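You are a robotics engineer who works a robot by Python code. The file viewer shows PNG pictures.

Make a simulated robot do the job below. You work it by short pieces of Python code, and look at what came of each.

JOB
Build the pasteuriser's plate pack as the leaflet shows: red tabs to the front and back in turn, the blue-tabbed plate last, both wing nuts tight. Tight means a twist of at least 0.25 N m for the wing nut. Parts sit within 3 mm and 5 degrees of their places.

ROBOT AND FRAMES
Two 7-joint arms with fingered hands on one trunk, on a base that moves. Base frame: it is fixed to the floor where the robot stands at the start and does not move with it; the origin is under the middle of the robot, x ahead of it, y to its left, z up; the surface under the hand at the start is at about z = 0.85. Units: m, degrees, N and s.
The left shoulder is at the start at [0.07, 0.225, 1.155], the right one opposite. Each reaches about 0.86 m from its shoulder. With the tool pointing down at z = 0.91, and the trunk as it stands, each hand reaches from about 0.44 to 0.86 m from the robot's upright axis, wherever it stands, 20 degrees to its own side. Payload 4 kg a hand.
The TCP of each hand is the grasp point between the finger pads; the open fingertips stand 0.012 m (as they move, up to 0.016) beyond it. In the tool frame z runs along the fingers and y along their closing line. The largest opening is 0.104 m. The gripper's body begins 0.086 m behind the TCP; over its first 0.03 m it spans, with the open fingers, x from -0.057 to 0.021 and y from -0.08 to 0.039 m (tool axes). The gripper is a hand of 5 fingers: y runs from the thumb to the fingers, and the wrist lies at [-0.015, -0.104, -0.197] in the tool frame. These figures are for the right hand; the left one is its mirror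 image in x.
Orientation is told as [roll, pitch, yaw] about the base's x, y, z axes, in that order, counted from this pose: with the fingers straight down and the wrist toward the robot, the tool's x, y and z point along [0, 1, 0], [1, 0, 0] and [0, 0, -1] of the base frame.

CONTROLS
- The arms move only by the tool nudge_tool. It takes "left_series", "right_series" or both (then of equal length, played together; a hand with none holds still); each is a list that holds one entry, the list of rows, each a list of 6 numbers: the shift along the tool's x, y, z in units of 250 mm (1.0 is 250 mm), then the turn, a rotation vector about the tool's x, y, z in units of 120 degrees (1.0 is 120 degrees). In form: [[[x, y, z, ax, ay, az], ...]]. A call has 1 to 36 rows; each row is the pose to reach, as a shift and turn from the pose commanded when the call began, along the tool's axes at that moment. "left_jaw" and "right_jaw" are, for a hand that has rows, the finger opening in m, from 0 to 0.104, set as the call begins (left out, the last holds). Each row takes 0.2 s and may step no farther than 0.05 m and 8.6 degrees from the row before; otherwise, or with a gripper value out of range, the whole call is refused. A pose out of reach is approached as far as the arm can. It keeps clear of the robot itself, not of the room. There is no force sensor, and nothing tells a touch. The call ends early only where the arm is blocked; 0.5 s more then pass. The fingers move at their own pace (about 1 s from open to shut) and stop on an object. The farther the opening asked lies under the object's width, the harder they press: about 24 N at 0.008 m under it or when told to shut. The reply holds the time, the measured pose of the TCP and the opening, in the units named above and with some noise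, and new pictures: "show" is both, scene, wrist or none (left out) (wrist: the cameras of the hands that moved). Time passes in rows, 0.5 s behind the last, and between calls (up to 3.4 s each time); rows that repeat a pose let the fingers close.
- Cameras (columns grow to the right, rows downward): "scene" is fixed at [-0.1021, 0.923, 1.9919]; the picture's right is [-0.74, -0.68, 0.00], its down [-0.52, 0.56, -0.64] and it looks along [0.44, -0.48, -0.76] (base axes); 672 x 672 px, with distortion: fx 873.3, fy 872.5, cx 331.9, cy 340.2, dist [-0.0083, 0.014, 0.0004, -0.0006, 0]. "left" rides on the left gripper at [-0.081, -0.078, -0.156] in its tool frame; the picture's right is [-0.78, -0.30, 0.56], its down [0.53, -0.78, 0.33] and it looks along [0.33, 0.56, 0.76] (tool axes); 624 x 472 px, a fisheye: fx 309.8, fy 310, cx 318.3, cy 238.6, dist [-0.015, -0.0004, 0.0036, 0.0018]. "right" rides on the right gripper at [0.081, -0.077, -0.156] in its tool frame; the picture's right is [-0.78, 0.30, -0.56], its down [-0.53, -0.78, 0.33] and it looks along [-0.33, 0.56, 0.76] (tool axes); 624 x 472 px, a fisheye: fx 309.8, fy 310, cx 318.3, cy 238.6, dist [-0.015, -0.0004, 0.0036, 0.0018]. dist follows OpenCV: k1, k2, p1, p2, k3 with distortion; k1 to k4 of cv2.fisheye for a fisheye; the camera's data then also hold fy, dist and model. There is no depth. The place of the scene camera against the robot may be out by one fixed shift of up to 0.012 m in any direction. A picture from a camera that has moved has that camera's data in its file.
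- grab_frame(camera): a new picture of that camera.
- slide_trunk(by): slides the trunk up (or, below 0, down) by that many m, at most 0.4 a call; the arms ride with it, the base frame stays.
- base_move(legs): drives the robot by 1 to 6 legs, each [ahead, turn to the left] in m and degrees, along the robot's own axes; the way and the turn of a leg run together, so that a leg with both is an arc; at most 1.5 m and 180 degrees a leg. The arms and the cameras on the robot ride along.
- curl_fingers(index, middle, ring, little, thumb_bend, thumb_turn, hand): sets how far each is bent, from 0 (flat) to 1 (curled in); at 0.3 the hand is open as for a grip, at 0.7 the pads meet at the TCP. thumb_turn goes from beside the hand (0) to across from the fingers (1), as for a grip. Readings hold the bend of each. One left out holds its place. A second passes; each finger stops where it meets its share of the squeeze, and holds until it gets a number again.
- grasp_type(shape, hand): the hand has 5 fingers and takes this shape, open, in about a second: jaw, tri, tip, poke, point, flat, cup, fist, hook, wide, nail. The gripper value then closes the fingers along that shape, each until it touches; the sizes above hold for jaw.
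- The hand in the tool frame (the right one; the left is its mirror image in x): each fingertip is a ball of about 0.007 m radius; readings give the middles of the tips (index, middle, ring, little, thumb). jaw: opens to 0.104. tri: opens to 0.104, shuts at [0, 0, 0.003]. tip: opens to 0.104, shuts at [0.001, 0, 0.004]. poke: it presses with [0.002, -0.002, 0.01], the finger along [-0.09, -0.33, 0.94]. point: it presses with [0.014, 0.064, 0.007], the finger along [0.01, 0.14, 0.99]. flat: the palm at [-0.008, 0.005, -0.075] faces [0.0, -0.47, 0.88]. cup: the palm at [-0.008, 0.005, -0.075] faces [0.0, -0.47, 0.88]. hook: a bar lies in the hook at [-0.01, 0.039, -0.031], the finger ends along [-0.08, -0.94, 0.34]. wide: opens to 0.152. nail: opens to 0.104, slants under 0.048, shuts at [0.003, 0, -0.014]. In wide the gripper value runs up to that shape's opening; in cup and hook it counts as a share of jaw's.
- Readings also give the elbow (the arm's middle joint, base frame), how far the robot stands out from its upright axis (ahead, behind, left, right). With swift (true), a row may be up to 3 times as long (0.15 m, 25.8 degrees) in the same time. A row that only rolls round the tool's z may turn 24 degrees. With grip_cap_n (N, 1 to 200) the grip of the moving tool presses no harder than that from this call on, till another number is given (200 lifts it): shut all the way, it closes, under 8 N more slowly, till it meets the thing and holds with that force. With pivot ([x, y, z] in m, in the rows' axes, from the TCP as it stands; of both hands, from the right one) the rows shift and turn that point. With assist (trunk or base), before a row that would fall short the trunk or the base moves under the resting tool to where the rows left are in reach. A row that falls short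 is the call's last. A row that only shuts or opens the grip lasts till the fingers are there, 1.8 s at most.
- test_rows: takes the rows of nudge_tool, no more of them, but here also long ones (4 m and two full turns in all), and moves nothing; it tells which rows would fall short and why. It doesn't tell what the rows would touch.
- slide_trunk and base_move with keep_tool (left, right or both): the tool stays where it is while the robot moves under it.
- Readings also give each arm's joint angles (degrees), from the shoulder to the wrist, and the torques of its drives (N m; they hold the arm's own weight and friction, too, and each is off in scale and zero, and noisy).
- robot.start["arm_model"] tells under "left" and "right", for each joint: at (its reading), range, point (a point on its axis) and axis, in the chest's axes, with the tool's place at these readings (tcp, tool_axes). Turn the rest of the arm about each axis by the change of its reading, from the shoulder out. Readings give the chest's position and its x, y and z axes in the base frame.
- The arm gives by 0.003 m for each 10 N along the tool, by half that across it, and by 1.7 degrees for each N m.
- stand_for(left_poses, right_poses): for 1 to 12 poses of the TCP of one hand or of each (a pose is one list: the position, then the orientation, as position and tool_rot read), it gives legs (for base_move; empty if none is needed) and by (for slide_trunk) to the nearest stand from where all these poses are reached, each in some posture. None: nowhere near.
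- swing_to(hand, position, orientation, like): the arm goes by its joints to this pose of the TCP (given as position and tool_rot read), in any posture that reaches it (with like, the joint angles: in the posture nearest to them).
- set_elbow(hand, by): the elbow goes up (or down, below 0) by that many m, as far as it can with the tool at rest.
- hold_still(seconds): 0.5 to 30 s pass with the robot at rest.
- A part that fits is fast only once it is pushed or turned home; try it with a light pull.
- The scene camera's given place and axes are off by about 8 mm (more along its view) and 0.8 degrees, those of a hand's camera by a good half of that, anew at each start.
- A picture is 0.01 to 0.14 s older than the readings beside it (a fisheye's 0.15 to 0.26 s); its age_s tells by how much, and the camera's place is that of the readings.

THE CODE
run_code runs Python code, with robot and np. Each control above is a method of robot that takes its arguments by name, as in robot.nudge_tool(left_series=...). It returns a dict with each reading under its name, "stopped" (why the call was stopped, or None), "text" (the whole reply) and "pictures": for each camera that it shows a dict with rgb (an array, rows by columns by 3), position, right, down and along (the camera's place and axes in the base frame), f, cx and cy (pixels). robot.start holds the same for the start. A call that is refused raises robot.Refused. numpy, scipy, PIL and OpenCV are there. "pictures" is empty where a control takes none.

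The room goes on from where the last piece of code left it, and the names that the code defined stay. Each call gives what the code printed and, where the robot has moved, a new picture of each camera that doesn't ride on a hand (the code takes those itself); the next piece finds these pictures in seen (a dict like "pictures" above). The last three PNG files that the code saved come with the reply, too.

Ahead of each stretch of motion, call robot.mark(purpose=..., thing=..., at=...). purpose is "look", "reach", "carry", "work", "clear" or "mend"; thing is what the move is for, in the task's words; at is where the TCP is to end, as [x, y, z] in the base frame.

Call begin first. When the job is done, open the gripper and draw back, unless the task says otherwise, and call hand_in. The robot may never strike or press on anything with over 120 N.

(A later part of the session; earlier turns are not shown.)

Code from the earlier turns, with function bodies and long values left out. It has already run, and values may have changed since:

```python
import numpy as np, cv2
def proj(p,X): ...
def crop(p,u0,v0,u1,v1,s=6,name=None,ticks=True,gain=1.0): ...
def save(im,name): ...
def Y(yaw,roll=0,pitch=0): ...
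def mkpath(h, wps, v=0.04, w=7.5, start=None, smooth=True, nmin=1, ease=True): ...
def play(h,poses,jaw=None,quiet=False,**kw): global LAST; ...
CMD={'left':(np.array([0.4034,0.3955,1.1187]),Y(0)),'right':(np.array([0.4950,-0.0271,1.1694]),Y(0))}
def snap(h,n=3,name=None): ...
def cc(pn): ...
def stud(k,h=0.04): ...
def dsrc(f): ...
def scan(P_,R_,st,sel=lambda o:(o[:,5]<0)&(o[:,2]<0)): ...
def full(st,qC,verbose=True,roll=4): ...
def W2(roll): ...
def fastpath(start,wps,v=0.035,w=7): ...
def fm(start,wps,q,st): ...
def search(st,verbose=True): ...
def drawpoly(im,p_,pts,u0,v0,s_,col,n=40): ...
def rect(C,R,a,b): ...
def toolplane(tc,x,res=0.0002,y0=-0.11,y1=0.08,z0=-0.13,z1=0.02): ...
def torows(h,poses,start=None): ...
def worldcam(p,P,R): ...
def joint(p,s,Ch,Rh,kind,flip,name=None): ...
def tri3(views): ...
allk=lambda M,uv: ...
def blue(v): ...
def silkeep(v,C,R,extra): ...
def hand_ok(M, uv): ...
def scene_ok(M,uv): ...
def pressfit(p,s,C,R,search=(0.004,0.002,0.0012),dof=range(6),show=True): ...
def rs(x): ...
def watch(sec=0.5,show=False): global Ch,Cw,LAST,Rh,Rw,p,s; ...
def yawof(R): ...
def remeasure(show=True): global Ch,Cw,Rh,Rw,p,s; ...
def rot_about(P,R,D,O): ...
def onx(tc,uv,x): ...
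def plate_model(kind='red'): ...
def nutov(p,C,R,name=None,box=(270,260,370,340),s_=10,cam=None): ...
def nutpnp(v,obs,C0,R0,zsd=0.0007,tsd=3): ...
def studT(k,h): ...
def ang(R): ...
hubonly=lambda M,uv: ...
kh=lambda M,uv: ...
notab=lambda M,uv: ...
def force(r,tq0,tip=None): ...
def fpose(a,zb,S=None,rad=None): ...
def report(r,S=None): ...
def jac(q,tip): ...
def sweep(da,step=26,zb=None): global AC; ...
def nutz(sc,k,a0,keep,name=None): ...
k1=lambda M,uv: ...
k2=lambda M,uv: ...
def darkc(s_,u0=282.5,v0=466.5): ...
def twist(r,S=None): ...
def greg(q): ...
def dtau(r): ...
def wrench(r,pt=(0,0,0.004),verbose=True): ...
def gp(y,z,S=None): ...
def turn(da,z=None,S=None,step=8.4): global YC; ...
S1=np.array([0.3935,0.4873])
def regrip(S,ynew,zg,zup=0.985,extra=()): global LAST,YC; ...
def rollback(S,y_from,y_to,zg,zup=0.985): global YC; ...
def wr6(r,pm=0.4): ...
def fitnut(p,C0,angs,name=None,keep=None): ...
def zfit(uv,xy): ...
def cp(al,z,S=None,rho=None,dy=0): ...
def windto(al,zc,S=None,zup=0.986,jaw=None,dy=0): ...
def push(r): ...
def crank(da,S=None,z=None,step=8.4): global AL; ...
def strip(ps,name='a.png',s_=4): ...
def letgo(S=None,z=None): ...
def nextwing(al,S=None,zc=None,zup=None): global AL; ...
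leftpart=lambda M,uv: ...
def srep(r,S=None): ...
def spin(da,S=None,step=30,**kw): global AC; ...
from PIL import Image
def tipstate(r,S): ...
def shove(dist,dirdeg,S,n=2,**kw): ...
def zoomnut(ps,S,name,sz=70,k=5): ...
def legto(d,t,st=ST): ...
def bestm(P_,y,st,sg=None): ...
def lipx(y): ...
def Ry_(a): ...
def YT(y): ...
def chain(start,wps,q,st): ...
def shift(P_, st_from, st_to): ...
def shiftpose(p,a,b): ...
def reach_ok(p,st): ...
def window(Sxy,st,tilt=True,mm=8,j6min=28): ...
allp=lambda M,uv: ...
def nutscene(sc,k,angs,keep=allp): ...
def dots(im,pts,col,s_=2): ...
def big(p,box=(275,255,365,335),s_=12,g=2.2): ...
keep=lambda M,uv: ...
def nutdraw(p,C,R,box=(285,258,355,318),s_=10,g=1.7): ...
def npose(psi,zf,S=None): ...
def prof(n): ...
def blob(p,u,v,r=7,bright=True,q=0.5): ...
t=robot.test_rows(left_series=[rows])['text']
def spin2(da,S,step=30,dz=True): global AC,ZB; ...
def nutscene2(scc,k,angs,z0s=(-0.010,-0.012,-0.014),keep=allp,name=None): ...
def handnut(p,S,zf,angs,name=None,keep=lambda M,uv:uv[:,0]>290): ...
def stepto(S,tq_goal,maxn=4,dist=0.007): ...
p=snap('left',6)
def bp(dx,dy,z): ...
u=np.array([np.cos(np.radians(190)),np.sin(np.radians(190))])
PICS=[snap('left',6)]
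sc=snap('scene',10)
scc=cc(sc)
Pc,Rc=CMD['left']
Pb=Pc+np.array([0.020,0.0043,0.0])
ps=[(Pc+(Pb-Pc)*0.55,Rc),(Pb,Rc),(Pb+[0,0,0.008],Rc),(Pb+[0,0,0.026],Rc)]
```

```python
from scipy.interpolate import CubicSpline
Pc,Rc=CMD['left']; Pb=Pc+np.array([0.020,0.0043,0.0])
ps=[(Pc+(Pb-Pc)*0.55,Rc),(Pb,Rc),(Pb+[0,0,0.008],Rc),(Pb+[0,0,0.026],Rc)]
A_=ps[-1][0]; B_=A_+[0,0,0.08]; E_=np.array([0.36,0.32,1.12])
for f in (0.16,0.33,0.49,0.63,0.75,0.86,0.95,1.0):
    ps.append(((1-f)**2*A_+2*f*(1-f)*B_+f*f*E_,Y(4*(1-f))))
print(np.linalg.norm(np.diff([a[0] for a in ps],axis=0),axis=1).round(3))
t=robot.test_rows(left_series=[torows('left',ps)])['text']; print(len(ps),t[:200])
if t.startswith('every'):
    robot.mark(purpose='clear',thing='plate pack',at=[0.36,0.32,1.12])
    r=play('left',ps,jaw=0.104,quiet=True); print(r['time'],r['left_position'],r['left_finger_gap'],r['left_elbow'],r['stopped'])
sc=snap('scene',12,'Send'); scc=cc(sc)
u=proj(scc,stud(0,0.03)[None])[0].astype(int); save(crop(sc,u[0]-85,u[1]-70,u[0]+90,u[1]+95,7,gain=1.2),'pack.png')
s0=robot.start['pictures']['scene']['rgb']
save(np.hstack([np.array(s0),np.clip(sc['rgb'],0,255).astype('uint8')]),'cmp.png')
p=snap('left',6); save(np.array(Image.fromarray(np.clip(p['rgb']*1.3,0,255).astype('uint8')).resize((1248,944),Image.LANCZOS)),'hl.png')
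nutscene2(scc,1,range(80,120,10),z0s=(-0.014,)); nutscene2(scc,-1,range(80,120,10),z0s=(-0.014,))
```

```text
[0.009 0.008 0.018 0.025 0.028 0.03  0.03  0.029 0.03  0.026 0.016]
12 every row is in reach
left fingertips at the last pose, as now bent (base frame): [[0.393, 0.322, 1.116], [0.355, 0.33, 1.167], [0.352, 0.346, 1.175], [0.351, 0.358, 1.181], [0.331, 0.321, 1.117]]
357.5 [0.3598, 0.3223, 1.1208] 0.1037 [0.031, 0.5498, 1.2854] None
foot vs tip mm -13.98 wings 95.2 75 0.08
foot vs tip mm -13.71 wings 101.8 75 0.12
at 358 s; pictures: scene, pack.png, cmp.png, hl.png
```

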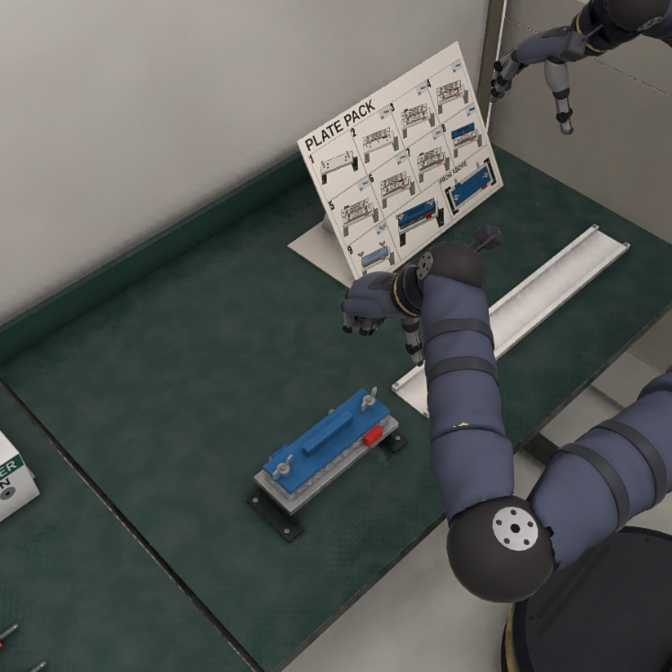

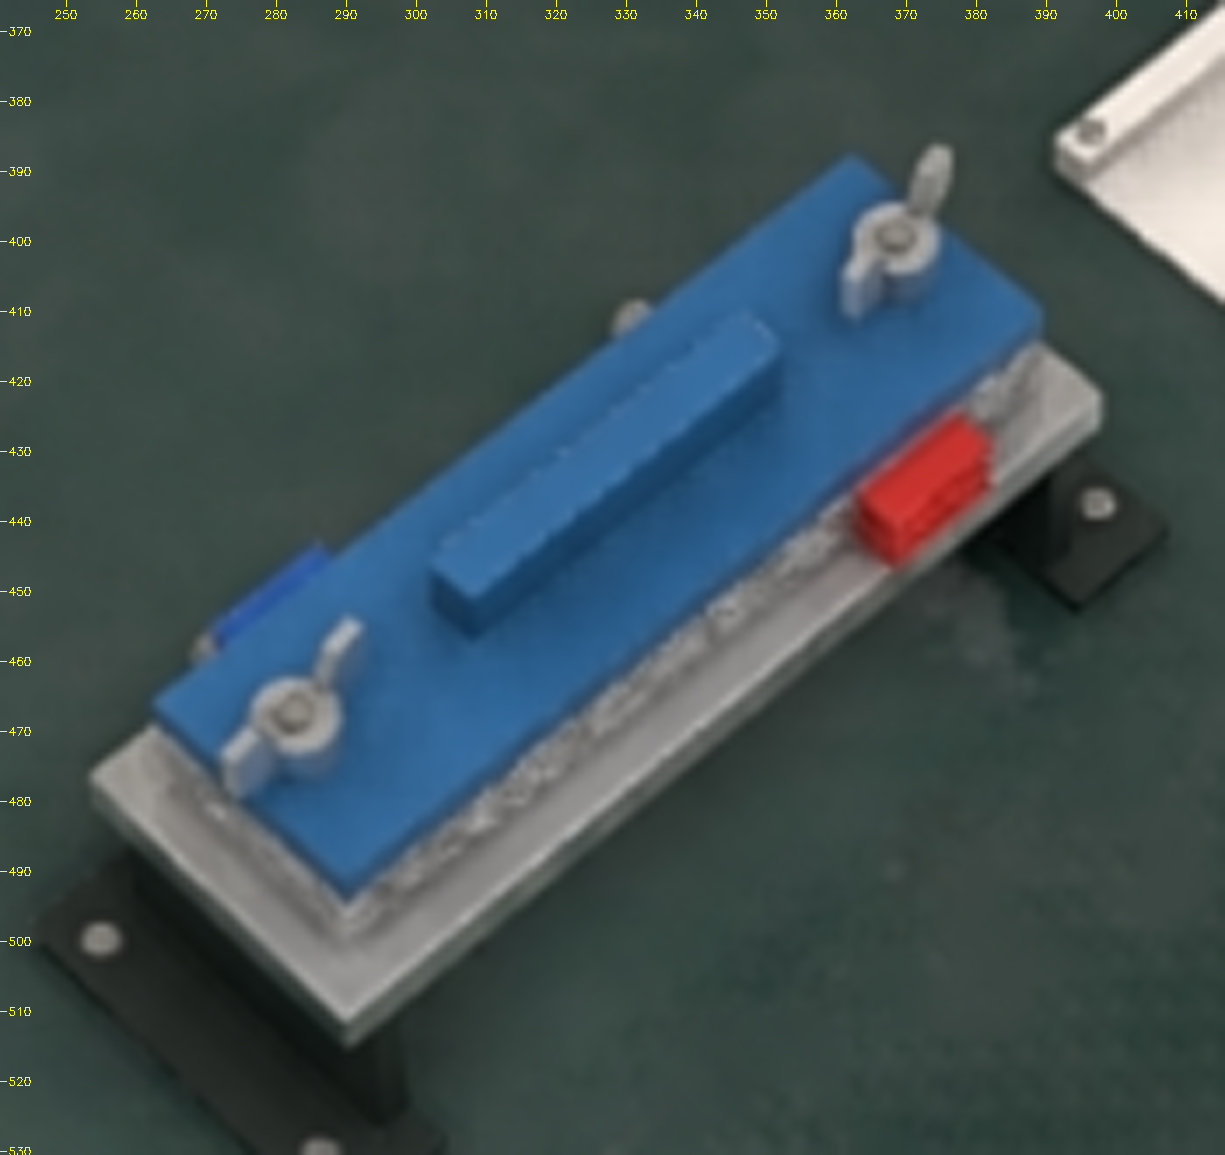

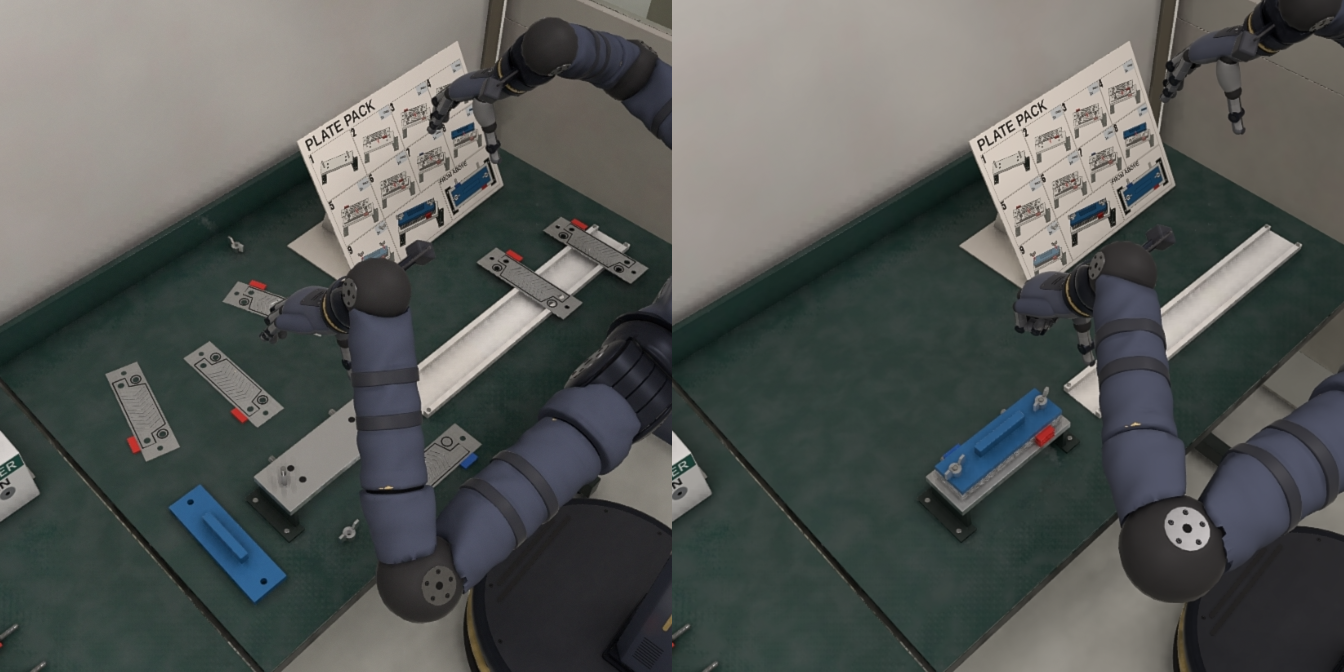

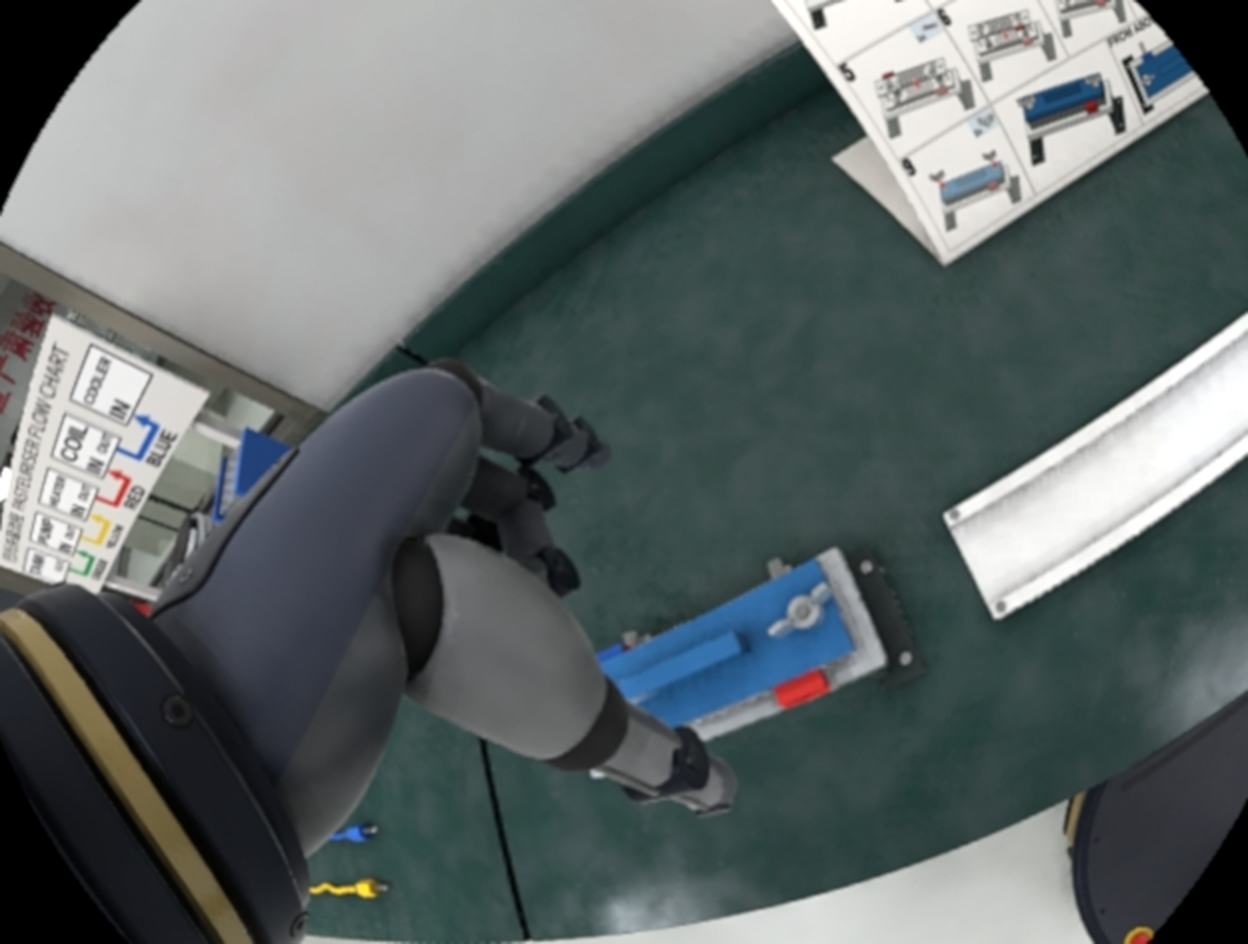

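Request:
hand_in()

```text
Handed in.
```

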